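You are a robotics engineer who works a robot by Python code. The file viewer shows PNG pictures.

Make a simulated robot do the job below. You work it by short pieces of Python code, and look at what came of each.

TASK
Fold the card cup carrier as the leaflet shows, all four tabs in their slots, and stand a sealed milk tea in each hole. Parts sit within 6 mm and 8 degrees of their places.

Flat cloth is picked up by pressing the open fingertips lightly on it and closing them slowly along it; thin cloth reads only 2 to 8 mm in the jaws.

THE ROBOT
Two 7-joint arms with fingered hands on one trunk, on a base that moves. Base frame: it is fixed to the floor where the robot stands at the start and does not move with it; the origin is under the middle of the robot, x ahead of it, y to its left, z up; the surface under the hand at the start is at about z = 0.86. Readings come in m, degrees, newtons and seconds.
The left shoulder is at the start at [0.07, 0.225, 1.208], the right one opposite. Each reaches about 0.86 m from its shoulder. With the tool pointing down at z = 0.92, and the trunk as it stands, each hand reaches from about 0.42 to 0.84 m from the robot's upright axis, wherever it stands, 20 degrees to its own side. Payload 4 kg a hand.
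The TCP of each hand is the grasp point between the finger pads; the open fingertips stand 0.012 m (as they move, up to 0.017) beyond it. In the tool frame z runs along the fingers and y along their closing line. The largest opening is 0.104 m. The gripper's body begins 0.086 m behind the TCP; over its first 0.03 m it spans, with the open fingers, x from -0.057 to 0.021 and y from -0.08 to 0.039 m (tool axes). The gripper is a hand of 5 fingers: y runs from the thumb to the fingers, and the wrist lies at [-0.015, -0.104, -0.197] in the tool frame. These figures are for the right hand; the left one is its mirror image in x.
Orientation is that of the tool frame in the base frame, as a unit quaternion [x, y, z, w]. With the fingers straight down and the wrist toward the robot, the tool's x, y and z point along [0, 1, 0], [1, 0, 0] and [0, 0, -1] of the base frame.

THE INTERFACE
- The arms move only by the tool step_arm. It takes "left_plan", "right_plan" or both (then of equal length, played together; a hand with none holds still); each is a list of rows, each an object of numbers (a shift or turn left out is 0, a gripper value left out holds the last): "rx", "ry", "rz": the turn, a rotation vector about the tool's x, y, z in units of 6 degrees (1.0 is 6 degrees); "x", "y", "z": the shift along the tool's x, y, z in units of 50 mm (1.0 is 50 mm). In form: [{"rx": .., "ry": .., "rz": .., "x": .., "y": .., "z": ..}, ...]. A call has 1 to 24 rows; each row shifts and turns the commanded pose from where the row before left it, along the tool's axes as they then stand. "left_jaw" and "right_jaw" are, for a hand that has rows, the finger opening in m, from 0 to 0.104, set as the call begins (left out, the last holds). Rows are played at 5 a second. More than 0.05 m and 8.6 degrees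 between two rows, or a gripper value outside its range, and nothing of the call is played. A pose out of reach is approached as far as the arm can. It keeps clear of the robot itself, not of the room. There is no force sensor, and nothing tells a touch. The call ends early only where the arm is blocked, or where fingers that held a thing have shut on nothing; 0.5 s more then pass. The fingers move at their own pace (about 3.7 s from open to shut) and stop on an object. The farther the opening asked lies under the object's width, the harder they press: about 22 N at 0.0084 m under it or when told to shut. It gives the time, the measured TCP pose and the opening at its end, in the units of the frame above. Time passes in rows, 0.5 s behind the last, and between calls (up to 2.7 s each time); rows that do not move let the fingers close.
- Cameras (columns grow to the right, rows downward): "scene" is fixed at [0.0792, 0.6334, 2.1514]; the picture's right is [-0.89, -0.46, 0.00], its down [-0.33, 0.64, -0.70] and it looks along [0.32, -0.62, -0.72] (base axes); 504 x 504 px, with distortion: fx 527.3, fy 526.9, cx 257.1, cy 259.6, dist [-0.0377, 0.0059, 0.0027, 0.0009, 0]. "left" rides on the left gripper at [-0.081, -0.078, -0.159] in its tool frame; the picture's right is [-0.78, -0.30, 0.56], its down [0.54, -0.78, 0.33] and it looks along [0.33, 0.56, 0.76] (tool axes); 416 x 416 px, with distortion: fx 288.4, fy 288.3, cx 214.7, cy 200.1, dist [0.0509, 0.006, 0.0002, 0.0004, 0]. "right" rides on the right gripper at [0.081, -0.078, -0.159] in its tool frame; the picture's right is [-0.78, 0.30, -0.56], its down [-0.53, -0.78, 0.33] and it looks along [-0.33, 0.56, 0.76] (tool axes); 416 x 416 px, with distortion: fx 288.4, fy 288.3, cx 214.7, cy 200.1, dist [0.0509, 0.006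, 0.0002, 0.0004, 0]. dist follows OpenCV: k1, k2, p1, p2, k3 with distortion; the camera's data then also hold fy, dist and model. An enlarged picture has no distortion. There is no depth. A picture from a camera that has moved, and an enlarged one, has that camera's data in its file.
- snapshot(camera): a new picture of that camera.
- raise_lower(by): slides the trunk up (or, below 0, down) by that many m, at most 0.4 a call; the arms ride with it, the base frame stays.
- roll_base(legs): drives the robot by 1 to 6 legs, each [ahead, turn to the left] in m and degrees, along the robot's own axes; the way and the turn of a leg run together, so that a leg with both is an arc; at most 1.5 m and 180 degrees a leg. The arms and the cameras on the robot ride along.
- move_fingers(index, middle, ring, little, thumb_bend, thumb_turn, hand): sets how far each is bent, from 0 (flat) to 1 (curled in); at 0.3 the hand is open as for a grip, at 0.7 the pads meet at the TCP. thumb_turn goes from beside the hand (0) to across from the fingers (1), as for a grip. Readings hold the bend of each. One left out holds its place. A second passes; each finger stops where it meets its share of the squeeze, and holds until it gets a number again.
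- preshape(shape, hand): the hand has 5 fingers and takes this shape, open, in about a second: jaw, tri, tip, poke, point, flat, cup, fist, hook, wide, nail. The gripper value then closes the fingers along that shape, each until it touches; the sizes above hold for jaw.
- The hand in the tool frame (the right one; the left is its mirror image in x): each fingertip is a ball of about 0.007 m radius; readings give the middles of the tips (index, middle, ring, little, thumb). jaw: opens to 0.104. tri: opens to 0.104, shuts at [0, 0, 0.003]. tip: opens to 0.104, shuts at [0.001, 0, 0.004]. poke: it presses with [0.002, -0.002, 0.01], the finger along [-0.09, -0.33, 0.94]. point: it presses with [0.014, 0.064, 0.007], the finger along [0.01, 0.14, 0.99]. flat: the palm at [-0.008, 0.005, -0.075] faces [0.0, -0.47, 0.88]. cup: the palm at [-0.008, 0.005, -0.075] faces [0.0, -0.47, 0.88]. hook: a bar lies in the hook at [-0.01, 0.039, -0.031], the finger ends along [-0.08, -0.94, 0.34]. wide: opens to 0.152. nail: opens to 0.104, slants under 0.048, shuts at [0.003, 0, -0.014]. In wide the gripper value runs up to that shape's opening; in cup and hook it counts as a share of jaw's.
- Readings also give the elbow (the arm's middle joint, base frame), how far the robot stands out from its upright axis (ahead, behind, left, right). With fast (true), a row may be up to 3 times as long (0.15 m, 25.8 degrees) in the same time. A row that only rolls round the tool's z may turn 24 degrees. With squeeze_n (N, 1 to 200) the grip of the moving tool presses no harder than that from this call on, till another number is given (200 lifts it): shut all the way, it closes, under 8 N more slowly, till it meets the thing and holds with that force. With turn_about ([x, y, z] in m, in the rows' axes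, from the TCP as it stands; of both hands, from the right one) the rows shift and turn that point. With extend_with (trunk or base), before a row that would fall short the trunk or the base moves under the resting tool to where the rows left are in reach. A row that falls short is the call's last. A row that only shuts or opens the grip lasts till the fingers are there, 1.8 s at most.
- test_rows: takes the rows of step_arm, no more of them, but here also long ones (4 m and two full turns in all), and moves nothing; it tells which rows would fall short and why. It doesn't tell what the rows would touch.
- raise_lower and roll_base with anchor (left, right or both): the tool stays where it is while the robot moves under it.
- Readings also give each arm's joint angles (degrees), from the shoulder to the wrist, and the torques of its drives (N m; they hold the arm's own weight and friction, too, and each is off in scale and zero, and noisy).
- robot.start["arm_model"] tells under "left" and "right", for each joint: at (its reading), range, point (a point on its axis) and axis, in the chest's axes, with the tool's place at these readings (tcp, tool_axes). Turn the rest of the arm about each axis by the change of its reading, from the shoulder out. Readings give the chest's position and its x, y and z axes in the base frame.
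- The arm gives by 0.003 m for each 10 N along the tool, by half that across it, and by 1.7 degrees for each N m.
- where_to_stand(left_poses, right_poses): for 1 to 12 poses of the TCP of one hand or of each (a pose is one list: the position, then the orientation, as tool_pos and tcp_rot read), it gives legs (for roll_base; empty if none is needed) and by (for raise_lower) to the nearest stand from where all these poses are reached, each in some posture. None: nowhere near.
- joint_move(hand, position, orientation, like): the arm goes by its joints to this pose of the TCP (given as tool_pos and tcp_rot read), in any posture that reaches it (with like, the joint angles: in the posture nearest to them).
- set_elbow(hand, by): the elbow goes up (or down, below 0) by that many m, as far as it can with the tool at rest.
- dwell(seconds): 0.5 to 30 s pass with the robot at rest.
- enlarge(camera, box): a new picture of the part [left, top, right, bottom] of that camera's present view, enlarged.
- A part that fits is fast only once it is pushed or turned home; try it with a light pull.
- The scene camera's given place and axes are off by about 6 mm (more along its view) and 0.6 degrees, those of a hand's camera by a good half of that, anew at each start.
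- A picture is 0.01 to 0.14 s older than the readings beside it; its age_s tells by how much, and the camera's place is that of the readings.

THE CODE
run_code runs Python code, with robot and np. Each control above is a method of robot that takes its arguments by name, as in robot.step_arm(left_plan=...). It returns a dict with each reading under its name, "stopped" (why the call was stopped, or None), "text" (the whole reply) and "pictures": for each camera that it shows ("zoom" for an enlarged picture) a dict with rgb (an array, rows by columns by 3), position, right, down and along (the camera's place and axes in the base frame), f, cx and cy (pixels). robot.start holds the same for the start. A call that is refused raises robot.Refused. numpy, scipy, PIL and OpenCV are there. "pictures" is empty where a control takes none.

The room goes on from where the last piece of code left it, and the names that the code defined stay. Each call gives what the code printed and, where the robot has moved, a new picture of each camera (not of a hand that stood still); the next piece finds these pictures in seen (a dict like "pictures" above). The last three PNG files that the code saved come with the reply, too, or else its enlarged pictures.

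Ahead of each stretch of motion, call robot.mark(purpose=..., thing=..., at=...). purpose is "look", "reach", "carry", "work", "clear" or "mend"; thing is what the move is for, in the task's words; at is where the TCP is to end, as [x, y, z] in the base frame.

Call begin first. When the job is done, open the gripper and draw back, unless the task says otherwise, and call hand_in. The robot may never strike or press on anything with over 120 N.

Request:
begin()

```text
The code runs in /workdir/runs/start0.
clock: 0.0
left_tool_pos: [0.5449, 0.356, 1.1692]
left_tcp_rot: [0.707, 0.707, -0.001, 0.0]
left_finger_gap: 0.1032
left_shape: jaw
left_bend: [0.3, 0.3, 0.3, 0.3, 0.3, 0.97]
left_fingertips: [[-0.006, 0.0578, 0.0027], [0.0111, 0.0592, 0.0037], [0.0277, 0.06, 0.0002], [0.0426, 0.0559, -0.019], [0.0003, -0.0587, 0.0019]]
left_joint angles: [77.1, 63.1, -43.5, 103.6, 70.3, -94.5, 31.0]
left_joint torques: [9.83, 2.99, 5.3, 0.63, -0.53, 0.51, 0.03]
left_elbow: [0.232, 0.5105, 1.1864]
right_tool_pos: [0.4302, -0.4341, 1.1251]
right_tcp_rot: [0.707, 0.708, 0.0, 0.0]
right_finger_gap: 0.1038
right_shape: jaw
right_bend: [0.3, 0.3, 0.3, 0.3, 0.3, 0.97]
right_fingertips: [[0.0062, 0.0578, 0.0034], [-0.0102, 0.0581, 0.0038], [-0.0275, 0.0584, 0.0001], [-0.0431, 0.0578, -0.0183], [0.0001, -0.0591, 0.0016]]
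right_joint angles: [14.1, 71.1, 23.2, 119.3, 74.4, -97.7, 20.8]
right_joint torques: [8.89, 10.76, 4.5, 0.66, -0.24, 0.8, -0.01]
right_elbow: [0.1121, -0.5378, 1.1172]
trunk travel left (down, up): [-0.703, 0.237]
robot x, y, heading: [0.0002, 0.0024, 0.1]
stands out: [0.62, 0.27, 0.591, 0.613]
chest position: [-0.0002, -0.0006, 1.2087]
chest axes: [[1.0, 0.0, -0.0002], [0.0, 1.0, 0.0], [0.0002, 0.0, 1.0]]
at 0 s; pictures: scene, right, left
```

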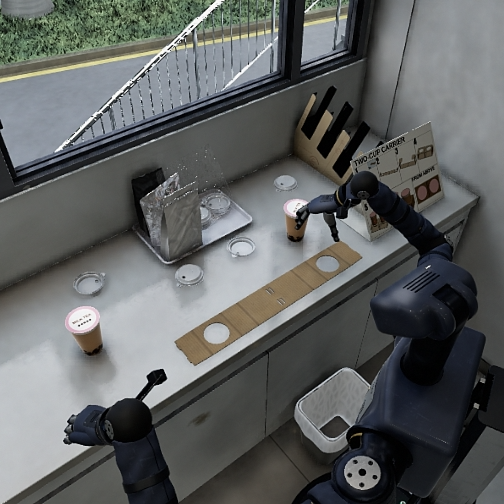

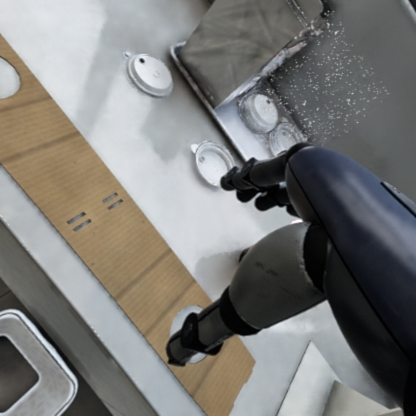

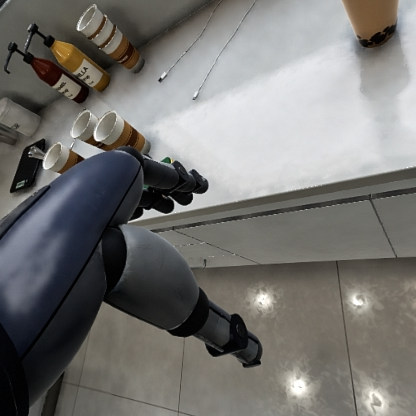

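```python
from PIL import Image
import json
def zoom(cam, box, name):
    r=robot.enlarge(camera=cam, box=box)
    p=r['pictures']['zoom']
    Image.fromarray(p['rgb']).save(name)
    return p
z1=zoom('scene',[340,115,460,235],'z1.png')
z2=zoom('scene',[165,255,285,375],'z2.png')
z3=zoom('scene',[260,200,380,320],'z3.png')
print({k:v for k,v in z1.items() if k!='rgb'}, z1['rgb'].shape)
print(robot.start.keys())
print(robot.start['arm_model'])
for c,p in robot.start['pictures'].items(): print(c,{k:v for k,v in p.items() if k!='rgb'})
```

```text
{'position': array([0.0792, 0.6334, 2.1514]), 'right': array([-0.8897, -0.4565,  0.    ]), 'down': array([-0.3272,  0.6378, -0.6972]), 'along': array([ 0.3183, -0.6203, -0.7169]), 'f': 2184.1, 'cx': -344.0, 'cy': 606.1, 'age_s': 0.033} (504, 504, 3)
dict_keys(['stopped', 'text', 'clock', 'left_tool_pos', 'left_tcp_rot', 'left_finger_gap', 'left_shape', 'left_bend', 'left_fingertips', 'left_joint angles', 'left_joint torques', 'left_elbow', 'right_tool_pos', 'right_tcp_rot', 'right_finger_gap', 'right_shape', 'right_bend', 'right_fingertips', 'right_joint angles', 'right_joint torques', 'right_elbow', 'trunk travel left (down, up)', 'robot x, y, heading', 'stands out', 'chest position', 'chest axes', 'pictures', 'arm_model'])
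{'left': {'at': [77.06, 63.15, -43.51, 103.6, 70.27, -94.48, 30.98], 'range': [[-66.0, 170.0], [-23.0, 147.0], [-147.0, 147.0], [2.0, 144.0], [-164.0, 164.0], [-115.0, 115.0], [-172.0, 172.0]], 'point': [[0.0698, 0.155, 0.0001], [0.0698, 0.225, 0.0001], [0.1134, 0.3133, -0.0099], [0.2303, 0.5132, -0.0219], [0.3056, 0.4783, 0.0361], [0.4396, 0.3703, 0.1577], [0.4727, 0.3703, 0.1138]], 'axis': [[0.0, -1.0, 0.0], [0.2237, 0.0, 0.9746], [-0.4403, -0.8922, 0.1011], [0.4766, -0.3276, -0.8158], [-0.6361, 0.5121, -0.5772], [-0.4104, -0.858, -0.309], [-0.6017, 0.0002, 0.7987]], 'slides': [False, False, False, False, False, False, False], 'tcp': [0.5441, 0.3553, -0.0395], 'tool_axes': [[-0.0009, 1.0, -0.0009], [1.0, 0.0009, -0.0001], [-0.0001, -0.0009, -1.0]]}, 'right': {'at': [14.15, 71.1, 23.16, 119.32, 74.36, -97.69, 20.82], 'range': [[-66.0, 170.0], [-23.0, 147.0], [-147.0, 147.0], [2.0, 144.0], [-164.0, 164.0], [-115.0, 115.0], [-172.0, 172.0]], 'point': [[0.0698, -0.155, 0.0001], [0.0698, -0.225, 0.0001], [0.0777, -0.3186, -0.031], [0.112, -0.5397, -0.0919], [0.1866, -0.5225, -0.0257], [0.3255, -0.4483, 0.1144], [0.3586, -0.4483, 0.0705]], 'axis': [[0.0, -1.0, 0.0], [-0.9696, 0.0, -0.2446], [0.0792, -0.9461, -0.3141], [-0.5941, -0.2979, 0.7472], [0.6591, 0.3522, 0.6645], [0.2839, -0.9347, 0.2139], [0.602, 0.0001, -0.7985]], 'slides': [False, False, False, False, False, False, False], 'tcp': [0.43, -0.4333, -0.0828], 'tool_axes': [[0.0, 1.0, 0.0], [1.0, 0.0, 0.0002], [0.0002, 0.0, -1.0]]}}
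scene {'position': array([0.0792, 0.6334, 2.1514]), 'right': array([-0.8897, -0.4565,  0.    ]), 'down': array([-0.3272,  0.6378, -0.6972]), 'along': array([ 0.3183, -0.6203, -0.7169]), 'f': 527.3, 'cx': 257.1, 'cy': 259.6, 'fy': 526.9, 'dist': array([-0.0377,  0.0059,  0.0027,  0.0009,  0.    ]), 'model': 'radial', 'age_s': 0.033}
right {'position': array([ 0.3515, -0.3513,  1.2851]), 'right': array([ 0.2965, -0.7766,  0.5559]), 'down': array([-0.7765, -0.5348, -0.3331]), 'along': array([ 0.5559, -0.3329, -0.7616]), 'f': 288.4, 'cx': 214.7, 'cy': 200.1, 'fy': 288.3, 'dist': array([0.0509, 0.006 , 0.0002, 0.0004, 0.    ]), 'model': 'radial', 'age_s': 0.035}
left {'position': array([0.4669, 0.2741, 1.3286]), 'right': array([-0.2962, -0.7765, -0.5561]), 'down': array([-0.7766,  0.5347, -0.333 ]), 'along': array([ 0.5559,  0.3334, -0.7614]), 'f': 288.4, 'cx': 214.7, 'cy': 200.1, 'fy': 288.3, 'dist': array([0.0509, 0.006 , 0.0002, 0.0004, 0.    ]), 'model': 'radial', 'age_s': 0.031}
at 0 s; pictures: z1.png, z2.png, z3.png
```

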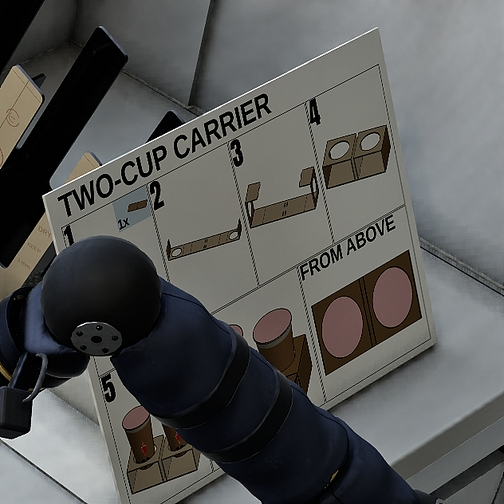

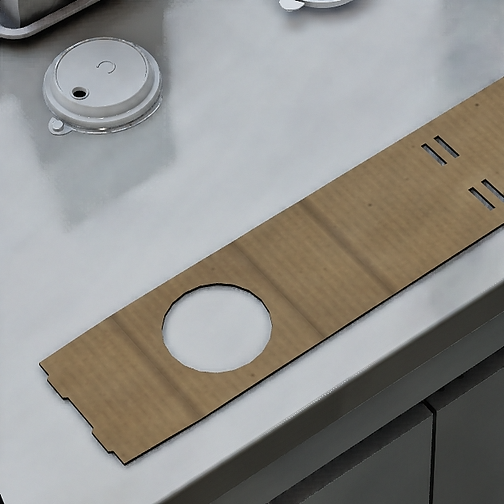

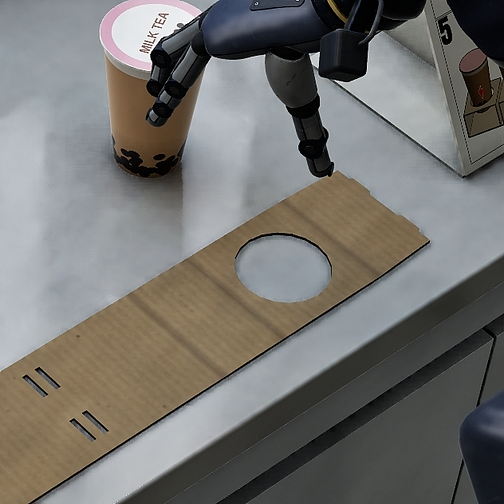

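```python
z1=zoom('scene',[372,140,422,190],'z1.png')
z2=zoom('scene',[400,125,450,175],'z2.png')
z3=zoom('scene',[380,160,450,230],'z3.png')
```

```text
at 0 s; pictures: z1.png, z2.png, z3.png
```

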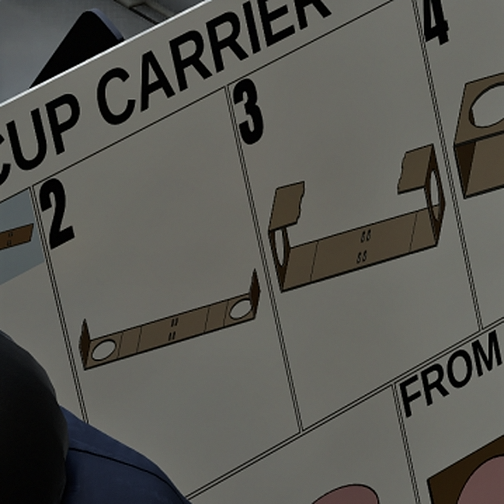

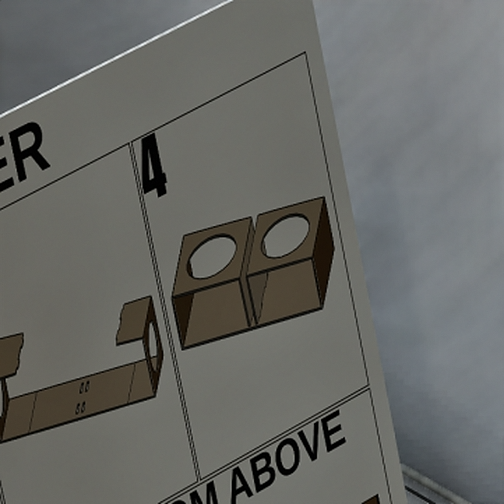

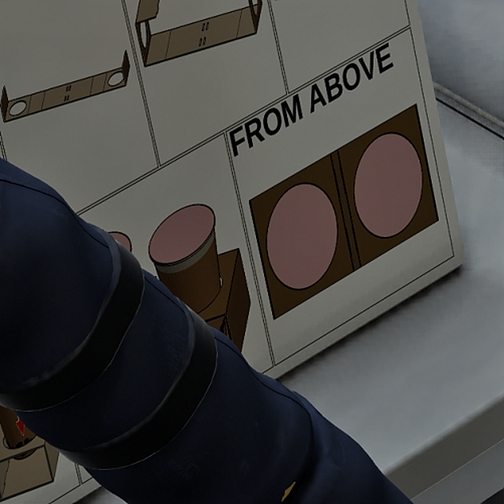

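```python
import cv2
from scipy.spatial.transform import Rotation as R
np.set_printoptions(precision=4,suppress=True,linewidth=160)
def proj(p,P):
    P=np.asarray(P,float); d=P-p['position']
    x=d@p['right']; y=d@p['down']; z=d@p['along']
    x=x/z;y=y/z
    if 'dist' in p and p['dist'] is not None:
        k1,k2,p1,p2,k3=p['dist']; r2=x*x+y*y
        rad=1+k1*r2+k2*r2**2+k3*r2**3
        x,y=x*rad+2*p1*x*y+p2*(r2+2*x*x), y*rad+p1*(r2+2*y*y)+2*p2*x*y
    return np.stack([p['f']*x+p['cx'],p.get('fy',p['f'])*y+p['cy']],-1)
def ray(p,uv):
    K=np.array([[p['f'],0,p['cx']],[0,p.get('fy',p['f']),p['cy']],[0,0,1]])
    D=np.array(p['dist']) if 'dist' in p else np.zeros(5)
    xy=cv2.undistortPoints(np.array([[uv]],float),K,D)[0,0]
    d=xy[0]*p['right']+xy[1]*p['down']+p['along']
    return d/np.linalg.norm(d)
def onz(p,uv,z):
    d=ray(p,uv); return p['position']+d*(z-p['position'][2])/d[2]
def tri(*obs):
    A=np.zeros((3,3));b=np.zeros(3)
    for p,uv in obs:
        d=ray(p,uv);M=np.eye(3)-np.outer(d,d);A+=M;b+=M@p['position']
    X=np.linalg.solve(A,b)
    return X,[np.linalg.norm(np.cross(X-p['position'],ray(p,uv))) for p,uv in obs]
def ortho(p,z,x0,x1,y0,y1,res=0.0005):
    xs=np.arange(x1,x0,-res); ys=np.arange(y1,y0,-res)
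    X,Y=np.meshgrid(xs,ys,indexing='ij')
    uv=proj(p,np.stack([X,Y,np.full_like(X,z)],-1)).astype(np.float32)
    return cv2.remap(p['rgb'],uv[...,0],uv[...,1],cv2.INTER_CUBIC)
S0=robot.start['pictures']
sA=zoom('scene',[170,290,254,374],'z1.png')
sB=zoom('scene',[232,255,316,339],'z2.png')
sC=zoom('scene',[285,220,369,304],'z3.png')
```

```text
at 0 s; pictures: z1.png, z2.png, z3.png
```

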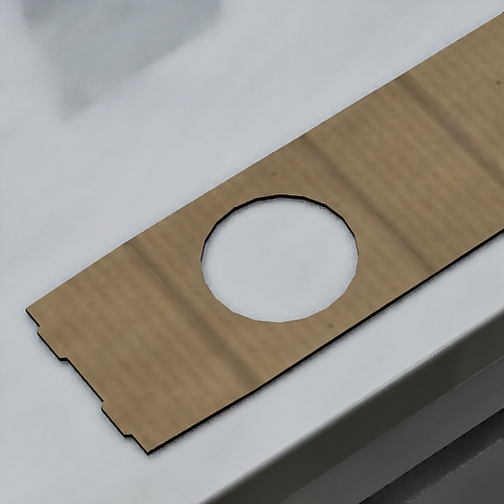

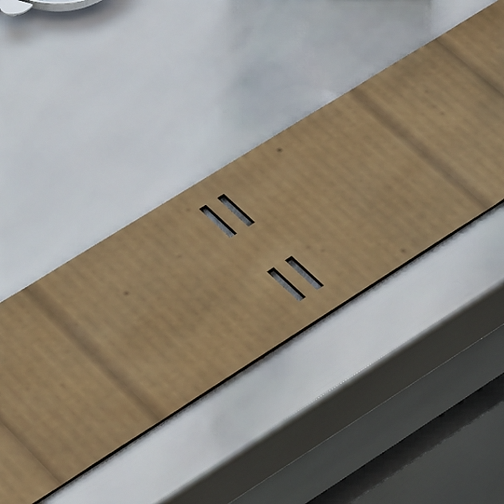

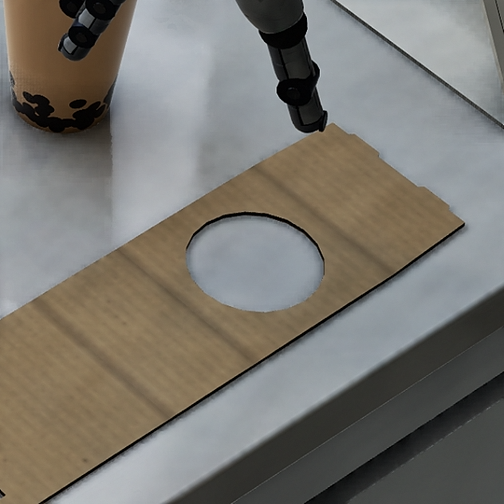

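```python
rA=zoom('right',[50,165,140,255],'z1.png')
rB=zoom('right',[0,20,200,220],'z2.png')
rC=zoom('right',[90,236,270,416],'z3.png')
```

```text
at 0 s; pictures: z1.png, z2.png, z3.png
```

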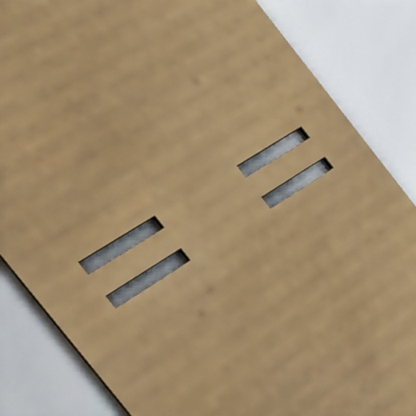

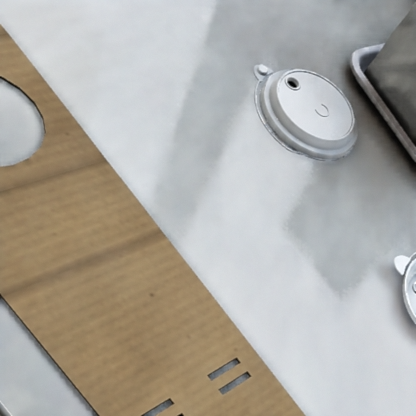

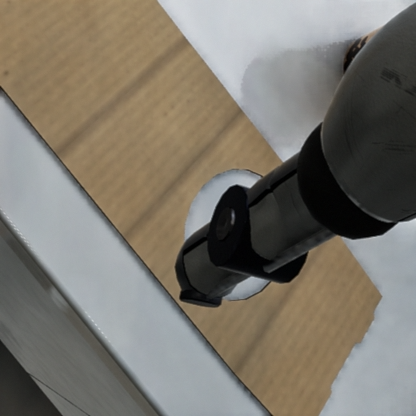

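```python
for a,b in [((279,150),(195,80)),((403,250),(203,314)),((199,208),(303,127)),((223,194),(334,167)),((297,301),(78,263)),((324,287),(115,309))]:
    print(tri((sB,a),(rA,b)), onz(sB,a,.863),onz(rA,b,.863))
print(tri((sC,(333,123)),(rC,(382,296))),onz(sC,(333,123),.863),onz(rC,(382,296),.863))
def grid(im,x0,x1,y0,y1,res,step=0.05):
    im=im.copy()
    for x in np.arange(np.ceil(x0/step)*step,x1,step):
        v=int(round((x1-x)/res)); cv2.line(im,(0,v),(im.shape[1],v),(255,0,0),1); cv2.putText(im,'%.2f'%x,(2,v-2),0,.4,(255,0,0),1)
    for y in np.arange(np.ceil(y0/step)*step,y1,step):
        u=int(round((y1-y)/res)); cv2.line(im,(u,0),(u,im.shape[0]),(255,0,0),1); cv2.putText(im,'%.2f'%y,(u+2,12),0,.4,(255,0,0),1)
    return im
box=(0.36,0.62,-0.5,0.25)
o=np.zeros_like(ortho(sA,.863,*box))
for p in (sA,sC,sB):
    q=ortho(p,.863,*box); m=cv2.erode((q.sum(-1)>0).astype(np.uint8),np.ones((5,5)))>0; o[m]=q[m]
o2=ortho(S0['right'],.863,*box)
Image.fromarray(np.vstack([grid(o,*box,0.0005),grid(o2,*box,0.0005)])).save('o.png')
box=(0.2,1.1,-0.9,0.7)
Image.fromarray(grid(ortho(S0['scene'],.86,*box,res=0.00125),*box,0.00125,0.1)).save('o2.png')
```

```text
(array([ 0.5074, -0.343 ,  0.9687]), [np.float64(0.0002474730480681269), np.float64(0.0002474730480681037)]) [ 0.5459 -0.4304  0.863 ] [ 0.5591 -0.3402  0.863 ]
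(array([ 0.4653, -0.3776,  0.8926]), [np.float64(0.016976496524292013), np.float64(0.016976496524292062)]) [ 0.4563 -0.3959  0.863 ] [ 0.4931 -0.381   0.863 ]
(array([ 0.5678, -0.3766,  0.8579]), [np.float64(0.00028544693524787124), np.float64(0.0002854469352475472)]) [ 0.5662 -0.3728  0.863 ] [ 0.5649 -0.3763  0.863 ]
(array([ 0.5611, -0.3922,  0.8573]), [np.float64(8.97883894100346e-05), np.float64(8.97883894098675e-05)]) [ 0.5591 -0.3877  0.863 ] [ 0.5582 -0.3916  0.863 ]
(array([ 0.4922, -0.3431,  0.8566]), [np.float64(0.001375125712859092), np.float64(0.0013751257128590349)]) [ 0.4916 -0.3386  0.863 ] [ 0.4887 -0.3432  0.863 ]
(array([ 0.4847, -0.3591,  0.8557]), [np.float64(0.0005637510818103426), np.float64(0.0005637510818102405)]) [ 0.483  -0.3537  0.863 ] [ 0.4818 -0.359   0.863 ]
(array([ 0.4442, -0.7504,  0.815 ]), [np.float64(0.0007963358126563991), np.float64(0.0007963358126564139)]) [ 0.4318 -0.7003  0.863 ] [ 0.4341 -0.7101  0.863 ]
at 0 s; pictures: o.png, o2.png
```

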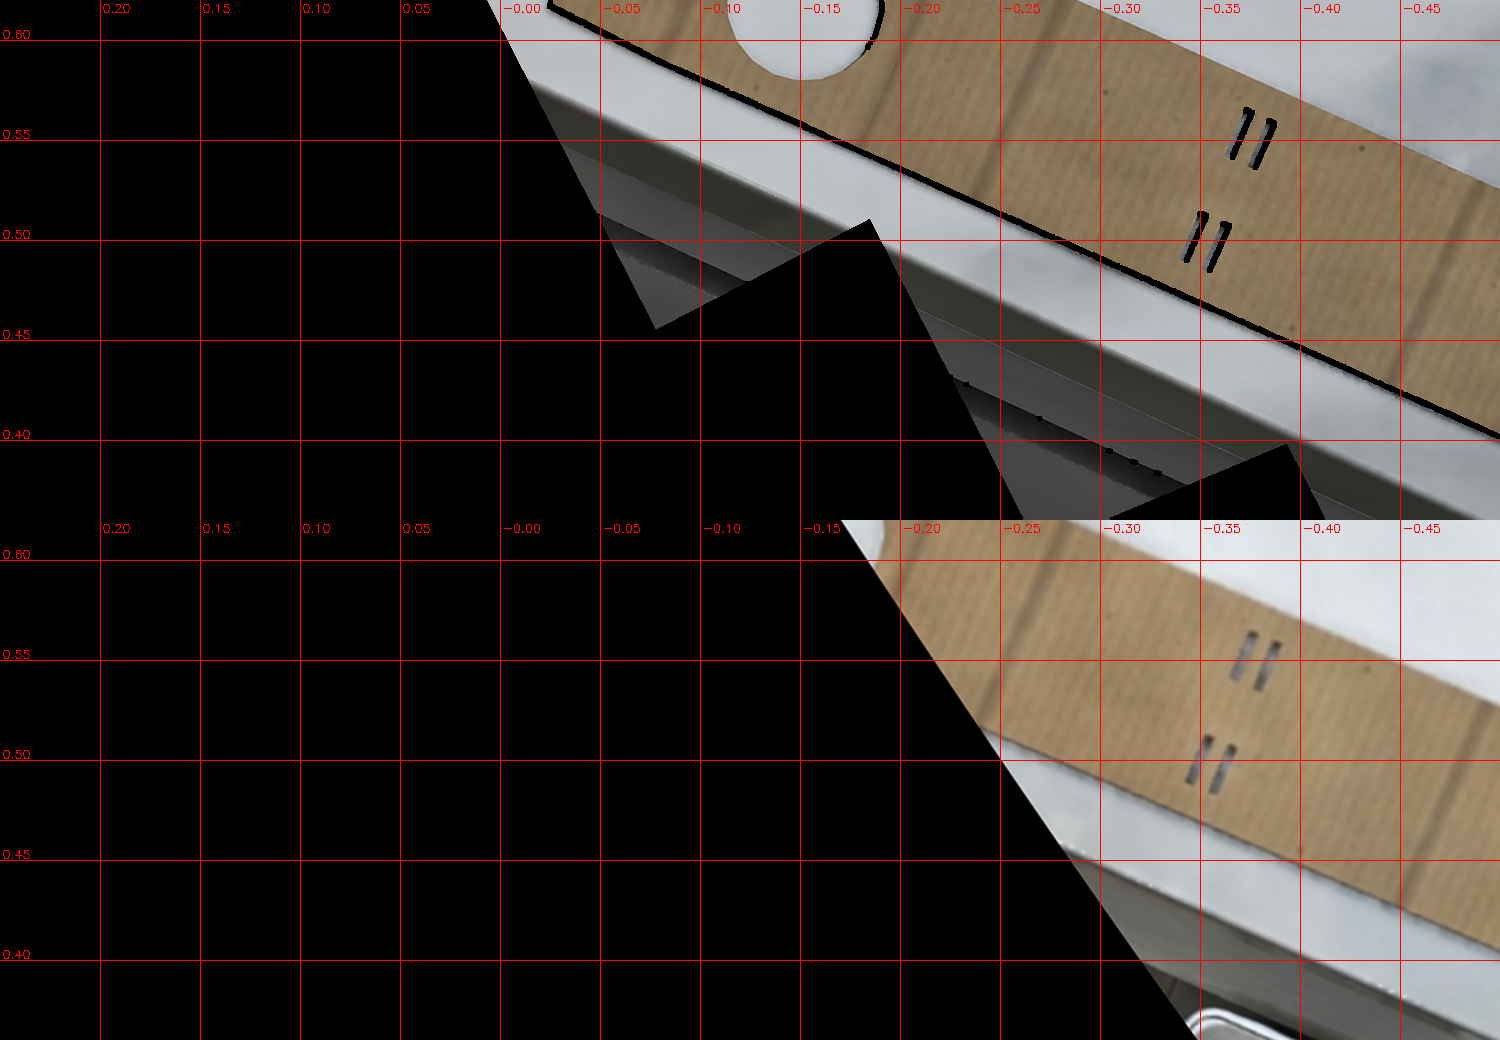

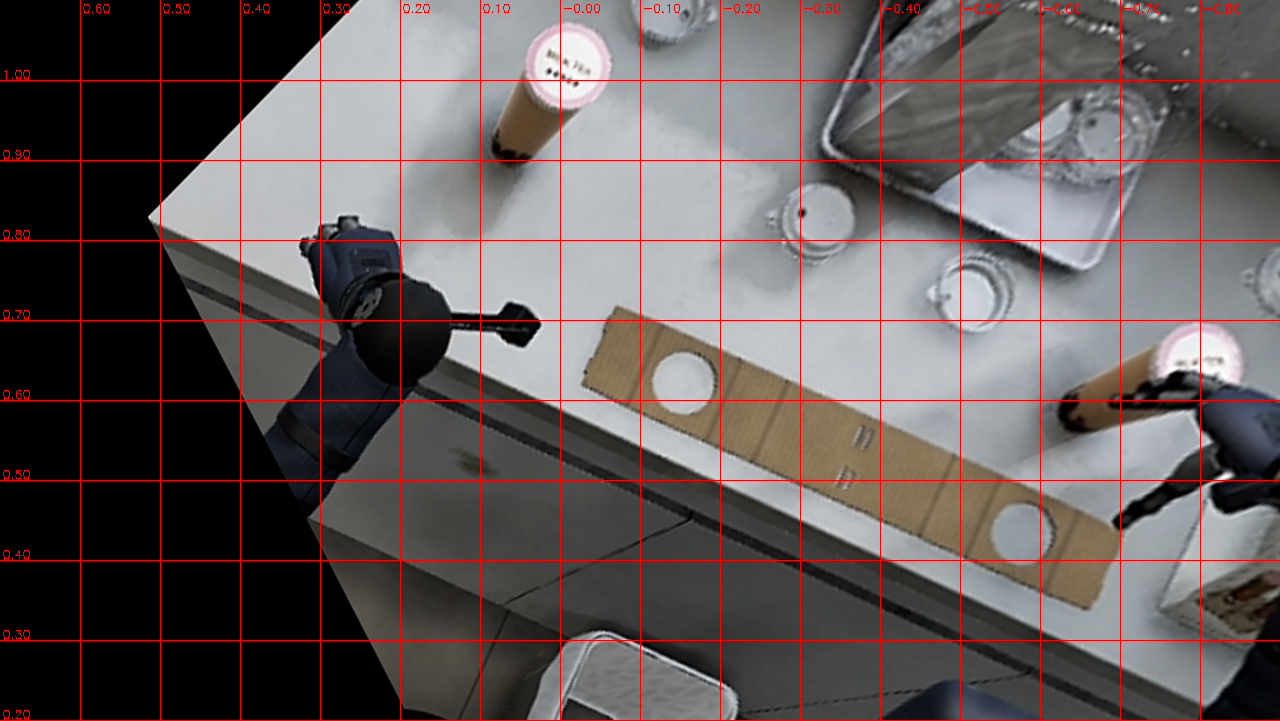

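```python
TH=np.radians(-24.0)
C0=np.array([0.525,-0.365,0.0])
def setframe(th,c0):
    global RC,C0,TH
    TH=th;C0=np.array(c0,float)
    RC=R.from_euler('z',TH).as_matrix()
setframe(TH,C0)
def W(P): return np.asarray(P,float)@RC.T+C0
def Cf(P): return (np.asarray(P,float)-C0)@RC
def orthoC(p,z,x0,x1,y0,y1,res=0.0005):
    xs=np.arange(x1,x0,-res); ys=np.arange(y1,y0,-res)
    X,Y=np.meshgrid(xs,ys,indexing='ij')
    uv=proj(p,W(np.stack([X,Y,np.full_like(X,z)],-1))).astype(np.float32)
    return cv2.remap(p['rgb'],uv[...,0],uv[...,1],cv2.INTER_CUBIC)
box=(-0.13,0.1,-0.4,0.4)
o=np.zeros_like(orthoC(sA,.863,*box))
for p in (sA,sC,sB):
    q=orthoC(p,.862,*box); m=cv2.erode((q.sum(-1)>0).astype(np.uint8),np.ones((2,2)))>0; o[m]=q[m]
o2=orthoC(S0['right'],.862,*box)
for p in (rB,rC,rA):
    q=orthoC(p,.862,*box); m=cv2.erode((q.sum(-1)>0).astype(np.uint8),np.ones((2,2)))>0; o2[m]=q[m]
Image.fromarray(np.vstack([grid(o,*box,0.0005),grid(o2,*box,0.0005)])).save('o.png')
e1=zoom('scene',[172,325,222,375],'z1.png')
e2=zoom('scene',[320,232,370,282],'z2.png')
```

```text
at 0 s; pictures: o.png, z1.png, z2.png
```

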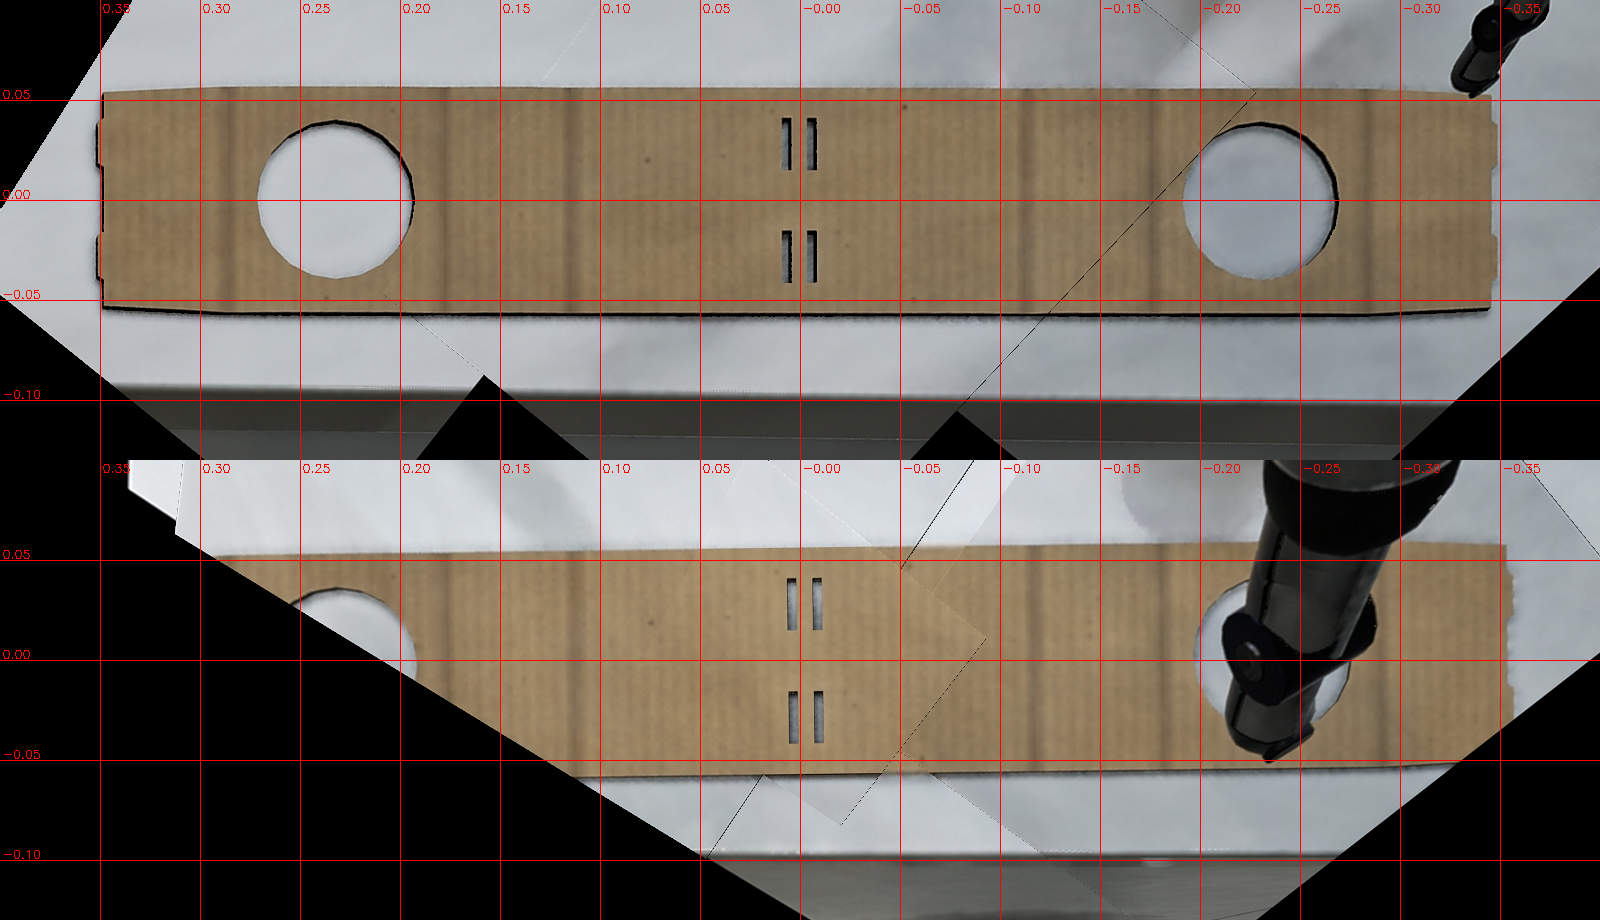

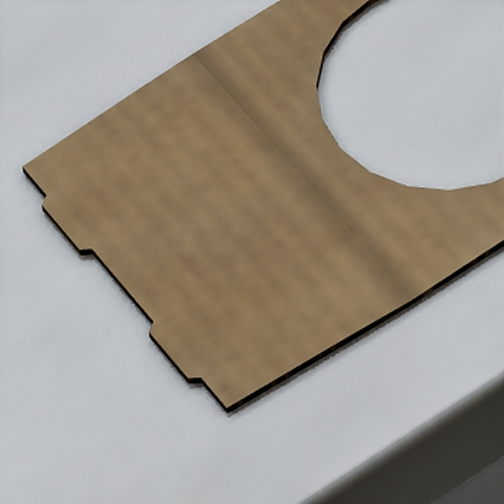

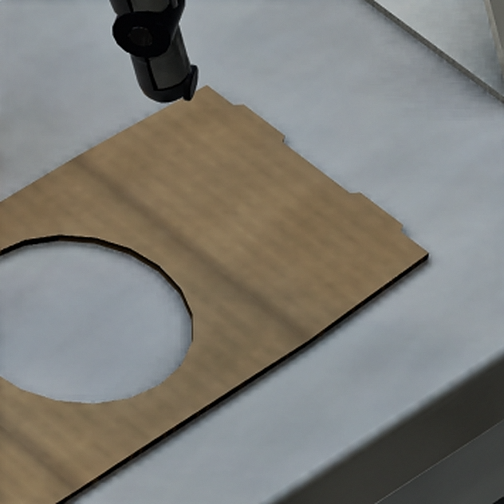

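```python
h1=zoom('scene',[275,175,359,259],'z1.png')
h2=zoom('left',[100,120,230,250],'z2.png')
h3=zoom('left',[160,270,290,400],'z3.png')
```

```text
at 0 s; pictures: z1.png, z2.png, z3.png
```

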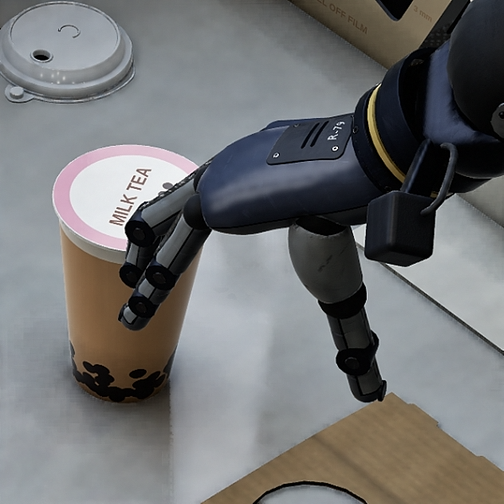

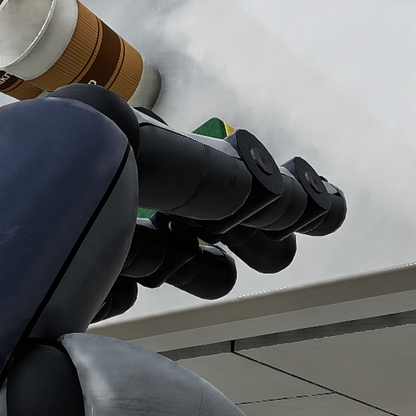

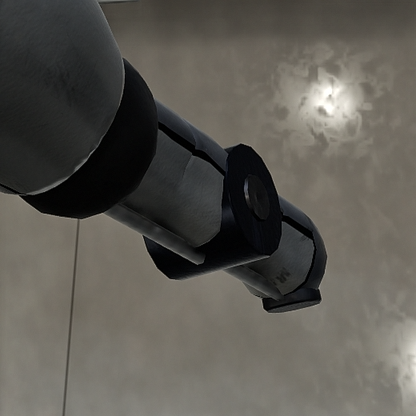

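```python
c1=zoom('scene',[45,288,129,372],'z1.png')
c2=zoom('scene',[55,355,185,485],'z2.png')
c3=zoom('left',[316,0,416,100],'z3.png')
```

```text
at 0 s; pictures: z1.png, z2.png, z3.png
```

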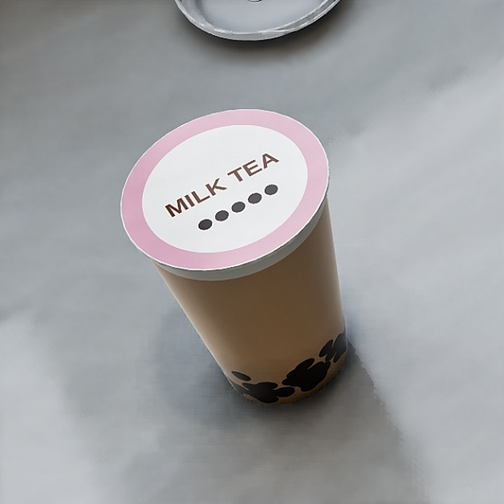

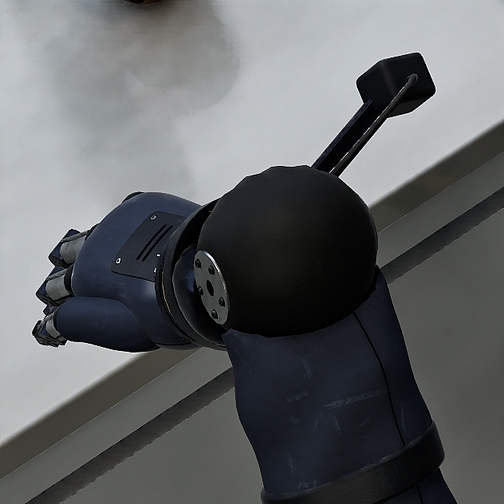

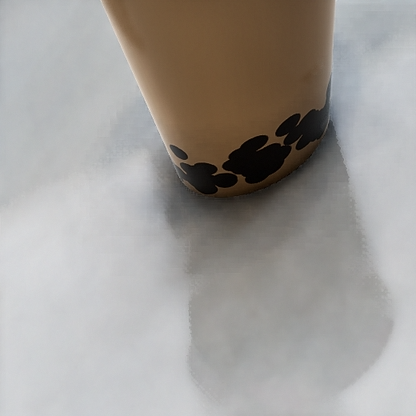

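```python
from scipy.optimize import least_squares
AM=robot.start['arm_model']
def fk(h,q):
    m=AM[h]; Rr=np.eye(3); t=np.zeros(3); pts=[]
    for i in range(7):
        a=np.array(m['axis'][i]);a=a/np.linalg.norm(a); p=np.array(m['point'][i])
        pts.append(Rr@p+t)
        Ri=R.from_rotvec(a*np.radians(q[i]-m['at'][i])).as_matrix()
        t=Rr@(p-Ri@p)+t; Rr=Rr@Ri
    return Rr@np.array(m['tcp'])+t, Rr@np.array(m['tool_axes']).T, np.array(pts)
def ik(h,p,Rm,q0,w=0.0005):
    lo,hi=np.array(AM[h]['range']).T
    mid=(lo+hi)/2; half=(hi-lo)/2
    def f(q):
        P,Q,_=fk(h,q)
        return np.r_[(P-p)*10,R.from_matrix(Q@Rm.T).as_rotvec()*2,(q-q0)*w*0.3,0.05*((q-mid)/half)**3]
    s=least_squares(f,np.clip(q0,lo+1,hi-1),bounds=(lo,hi))
    return s.x,np.linalg.norm(s.fun[:6])
SG={'left':1,'right':-1}
RDOWN=np.array([[0,1,0],[1,0,0],[0,0,-1.]]).T
RUP=np.array([[0,-1,0],[0,0,-1],[1,0,0.]]).T   # palm up, fingers pointing ahead
def Rx(d): return R.from_euler('x',d,degrees=True).as_matrix()
def Ry(d): return R.from_euler('y',d,degrees=True).as_matrix()
def Rz(d): return R.from_euler('z',d,degrees=True).as_matrix()
def Rroll(h,a): return Rx(SG[h]*a)@RUP
LB,LA,LT,LC=0.114,0.063,0.109,0.062
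def chain(h,a,b,c,sb=None,sc=None):
    s=SG[h]; a,b,c=np.radians([a,a+b,a+b+c])
    p=np.array([LB,0])+LA*np.array([np.cos(a),np.sin(a)])
    if sb is not None: p=p+sb*np.array([np.cos(b),np.sin(b)])
    else: p=p+LT*np.array([np.cos(b),np.sin(b)])+sc*np.array([np.cos(c),np.sin(c)])
    return s*p[0],p[1]
for chest in ([-0.628,0.119,1.2087],[-0.72,0.08,1.2087],[-0.78,0.055,1.2087]):
  print('chest',chest)
  for h in SG:
    q=np.array(AM[h]['at']); s=SG[h]
    L=[('drag',[0.0,s*.3,.87],Ry(-15)@RDOWN),('drag',[-0.08,s*.3,.87],Ry(-15)@RDOWN),('pd',[-0.16,s*.32,.9],Rroll(h,135)),('hs',[-0.16,s*.32,.87],Rroll(h,90)),('hs',[-0.16,s*.32,.87],Rroll(h,45))]
    for c in (0,60,120):
        y,z=chain(h,0,0,c,sc=.045);L.append(('C%d'%c,[-.12,y,.862+z],Rroll(h,c)))
    for a,b in ((0,0),(0,50),(0,100),(45,90),(90,90)):
        y,z=chain(h,a,b,0,sb=.088);L.append(('B%d,%d'%(a,b),[-.12,y,.862+z],Rroll(h,a+b)))
    for n,p,Rm in L:
        q,e=ik(h,np.array(p)-chest,Rm,q)
        print(h,n,q.round(0),round(e,3),'elbow',(fk(h,q)[2][3]).round(2))
```

```text
chest [-0.628, 0.119, 1.2087]
left drag [ 43.  39. -57. 100.  13. -62.  58.] 0.0 elbow [ 0.26  0.42 -0.19]
left drag [ 33.  45. -55. 116.   8. -69.  63.] 0.0 elbow [ 0.21  0.45 -0.2 ]
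left pd [  -2.   27.  -50.   98. -102.  -85.  159.] 0.002 elbow [ 0.07  0.36 -0.3 ]
left hs [-17.   2. -25. 108. -90. -62. 172.] 0.197 elbow [-0.01  0.23 -0.32]
left hs [-24. -17. -10. 120. -59. -42. 172.] 0.006 elbow [-0.04  0.12 -0.29]
left C0 [-14. -14.   3. 123.  -3. -55. 168.] 0.002 elbow [ 0.01  0.15 -0.32]
left C60 [-14. -13. -16. 114. -71. -52. 172.] 0.006 elbow [ 0.01  0.15 -0.32]
left C120 [  2.  12. -47.  92. -99. -81. 163.] 0.002 elbow [ 0.1   0.28 -0.32]
left B0,0 [-15. -21.  -5. 120. -16. -52. 172.] 0.003 elbow [ 0.01  0.11 -0.3 ]
left B0,50 [-13. -22. -23. 114. -73. -57. 172.] 0.012 elbow [ 0.02  0.09 -0.3 ]
left B0,100 [  7.  -4. -52.  92. -93. -88. 163.] 0.002 elbow [ 0.12  0.19 -0.32]
left B45,90 [  15.   -3.  -63.   82. -104.  -90.  139.] 0.001 elbow [ 0.16  0.19 -0.31]
left B90,90 [  23.   -1.  -76.   70. -109.  -82.  112.] 0.001 elbow [ 0.2  0.2 -0.3]
right drag [ 20.  45. -11.  88.  40. -49.   8.] 0.0 elbow [ 0.17 -0.45 -0.22]
right drag [  1.  57.  -7. 104.  39. -44.  23.] 0.0 elbow [ 0.09 -0.5  -0.18]
right pd [-21.  20.   7.  94.  51.  46.  20.] 0.0 elbow [-0.02 -0.34 -0.3 ]
right hs [-23.  18.   5. 105.  99.  38.  12.] 0.0 elbow [-0.03 -0.33 -0.3 ]
right hs [-21.  61. -19. 118. 152.  59.  46.] 0.002 elbow [ 0.03 -0.51 -0.16]
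right C0 [ 34.  84. -79. 110. 163.  26. 104.] 0.004 elbow [ 0.1  -0.55 -0.04]
right C60 [-13.  49. -17. 115. 147.  62.  23.] 0.002 elbow [ 0.04 -0.47 -0.22]
right C120 [-13.  28. -14.  98.  84.  58.   3.] 0.0 elbow [ 0.02 -0.38 -0.29]
right B0,0 [  60.   78. -107.  116.  164.   40.  106.] 0.01 elbow [ 0.14 -0.54 -0.05]
right B0,50 [-10.  34. -14. 125. 151.  68.   9.] 0.002 elbow [ 0.04 -0.41 -0.27]
right B0,100 [-10.  17. -22. 114.  99.  63. -14.] 0.0 elbow [ 0.03 -0.32 -0.32]
right B45,90 [ -7.  18. -30. 108.  75.  63. -27.] 0.0 elbow [ 0.05 -0.32 -0.32]
right B90,90 [ -3.  23. -39.  95.  51.  60. -44.] 0.0 elbow [ 0.07 -0.34 -0.31]
chest [-0.72, 0.08, 1.2087]
left drag [ 51.  33. -55.  76.  22. -50.  45.] 0.0 elbow [ 0.3   0.39 -0.17]
left drag [ 42.  42. -53.  97.  17. -57.  53.] 0.0 elbow [ 0.25  0.43 -0.18]
left pd [ 10.  27. -47.  87. -94. -78. 165.] 0.002 elbow [ 0.13  0.36 -0.29]
left hs [ -6.  -5. -11.  97. -89. -47. 172.] 0.135 elbow [ 0.06  0.19 -0.33]
left hs [ -6. -10.  -5. 108. -47. -47. 169.] 0.003 elbow [ 0.06  0.17 -0.32]
left C0 [  4. -11.  11. 107.   2. -57. 163.] 0.002 elbow [ 0.11  0.16 -0.32]
left C60 [  2.  -6. -11. 101. -60. -53. 170.] 0.003 elbow [ 0.1   0.19 -0.33]
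left C120 [ 13.  13. -42.  80. -92. -75. 168.] 0.002 elbow [ 0.16  0.28 -0.31]
left B0,0 [  2. -15.   3. 106.  -9. -55. 172.] 0.002 elbow [ 0.1   0.14 -0.32]
left B0,50 [  5. -13. -18. 103. -59. -62. 172.] 0.004 elbow [ 0.12  0.15 -0.32]
left B0,100 [ 17.  -2. -45.  83. -84. -81. 166.] 0.002 elbow [ 0.18  0.2  -0.31]
left B45,90 [ 25.  -1. -58.  73. -95. -85. 146.] 0.001 elbow [ 0.22  0.2  -0.29]
left B90,90 [  32.    0.  -75.   60. -102.  -79.  123.] 0.001 elbow [ 0.25  0.21 -0.28]
right drag [ 39.  33. -20.  67.  35. -47.   4.] 0.0 elbow [ 0.26 -0.4  -0.21]
right drag [ 25.  46. -22.  89.  35. -48.  19.] 0.0 elbow [ 0.19 -0.46 -0.21]
right pd [-5. 20. -3. 84. 57. 47. 10.] 0.0 elbow [ 0.06 -0.34 -0.31]
right hs [ -6.  17.  -4.  94. 102.  42.   5.] 0.0 elbow [ 0.06 -0.32 -0.32]
right hs [ -5.  32. -10. 107. 157.  53.  12.] 0.002 elbow [ 0.06 -0.4  -0.28]
right C0 [  92.   63. -141.   99.  164.   31.  125.] 0.012 elbow [ 0.23 -0.51 -0.01]
right C60 [  4.  31. -17. 102. 146.  58.   6.] 0.001 elbow [ 0.11 -0.39 -0.28]
right C120 [  4.  22. -21.  84.  84.  56.  -1.] 0.0 elbow [ 0.11 -0.34 -0.31]
right B0,0 [  94.   53. -147.  103.  164.   42.  133.] 0.087 elbow [ 0.28 -0.48 -0.  ]
right B0,50 [  6.  19. -15. 110. 149.  66.  -2.] 0.002 elbow [ 0.12 -0.33 -0.31]
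right B0,100 [  7.  12. -27.  98. 101.  64. -15.] 0.0 elbow [ 0.13 -0.28 -0.32]
right B45,90 [ 10.  13. -35.  91.  79.  65. -28.] 0.0 elbow [ 0.14 -0.29 -0.32]
right B90,90 [ 15.  16. -46.  78.  57.  61. -45.] 0.0 elbow [ 0.16 -0.3  -0.31]
chest [-0.78, 0.055, 1.2087]
left drag [ 58.  26. -56.  55.  31. -40.  34.] 0.0 elbow [ 0.33  0.36 -0.15]
left drag [ 47.  37. -53.  82.  23. -50.  44.] 0.0 elbow [ 0.28  0.41 -0.18]
left pd [ 18.  26. -48.  76. -91. -74. 170.] 0.002 elbow [ 0.18  0.36 -0.28]
left hs [  4.  -6.  -4.  88. -89. -41. 172.] 0.133 elbow [ 0.11  0.19 -0.33]
left hs [  5. -10.   2.  98. -43. -45. 164.] 0.002 elbow [ 0.12  0.17 -0.32]
left C0 [ 15. -10.  17.  95.   3. -56. 159.] 0.002 elbow [ 0.17  0.17 -0.31]
left C60 [ 12.  -7.  -5.  90. -58. -48. 169.] 0.003 elbow [ 0.16  0.18 -0.32]
left C120 [ 21.  12. -40.  70. -90. -70. 172.] 0.035 elbow [ 0.2   0.28 -0.3 ]
left B0,0 [ 13. -14.   9.  95.  -6. -54. 168.] 0.002 elbow [ 0.16  0.15 -0.31]
left B0,50 [ 15. -11. -13.  92. -54. -59. 172.] 0.003 elbow [ 0.17  0.16 -0.31]
left B0,100 [ 25.  -2. -41.  74. -80. -76. 170.] 0.002 elbow [ 0.22  0.2  -0.29]
left B45,90 [ 33.  -1. -57.  63. -90. -82. 153.] 0.002 elbow [ 0.26  0.21 -0.27]
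left B90,90 [ 39.  -1. -76.  48. -98. -78. 132.] 0.002 elbow [ 0.28  0.2  -0.25]
right drag [ 52.  25. -26.  47.  36. -41.  -0.] 0.0 elbow [ 0.32 -0.36 -0.17]
right drag [ 37.  38. -29.  76.  33. -47.  17.] 0.0 elbow [ 0.24 -0.42 -0.2 ]
right pd [  6.  18. -10.  74.  59.  48.   8.] 0.0 elbow [ 0.12 -0.32 -0.31]
right hs [  5.  14.  -9.  84. 102.  44.   4.] 0.0 elbow [ 0.12 -0.3  -0.32]
right hs [  5.  19.  -7.  97. 155.  50.  -1.] 0.002 elbow [ 0.12 -0.33 -0.31]
right C0 [  94.   49. -147.   89.  164.   29.  138.] 0.048 elbow [ 0.3  -0.47  0.  ]
right C60 [ 14.  21. -16.  91. 143.  55.   0.] 0.001 elbow [ 0.16 -0.34 -0.3 ]
right C120 [ 16.  18. -26.  72.  84.  57.   0.] 0.0 elbow [ 0.17 -0.32 -0.3 ]
right B0,0 [  93.   43. -147.   92.  164.   36.  141.] 0.173 elbow [ 0.32 -0.44 -0.  ]
right B0,50 [ 16.  12. -17.  97. 146.  63.  -3.] 0.001 elbow [ 0.18 -0.29 -0.31]
right B0,100 [ 18.   8. -30.  84. 102.  65. -12.] 0.0 elbow [ 0.19 -0.26 -0.31]
right B45,90 [ 22.   9. -40.  76.  82.  67. -25.] 0.0 elbow [ 0.21 -0.26 -0.3 ]
right B90,90 [ 27.  11. -52.  63.  62.  64. -42.] 0.0 elbow [ 0.23 -0.27 -0.29]
at 0 s; pictures: none, as the robot has not moved
```

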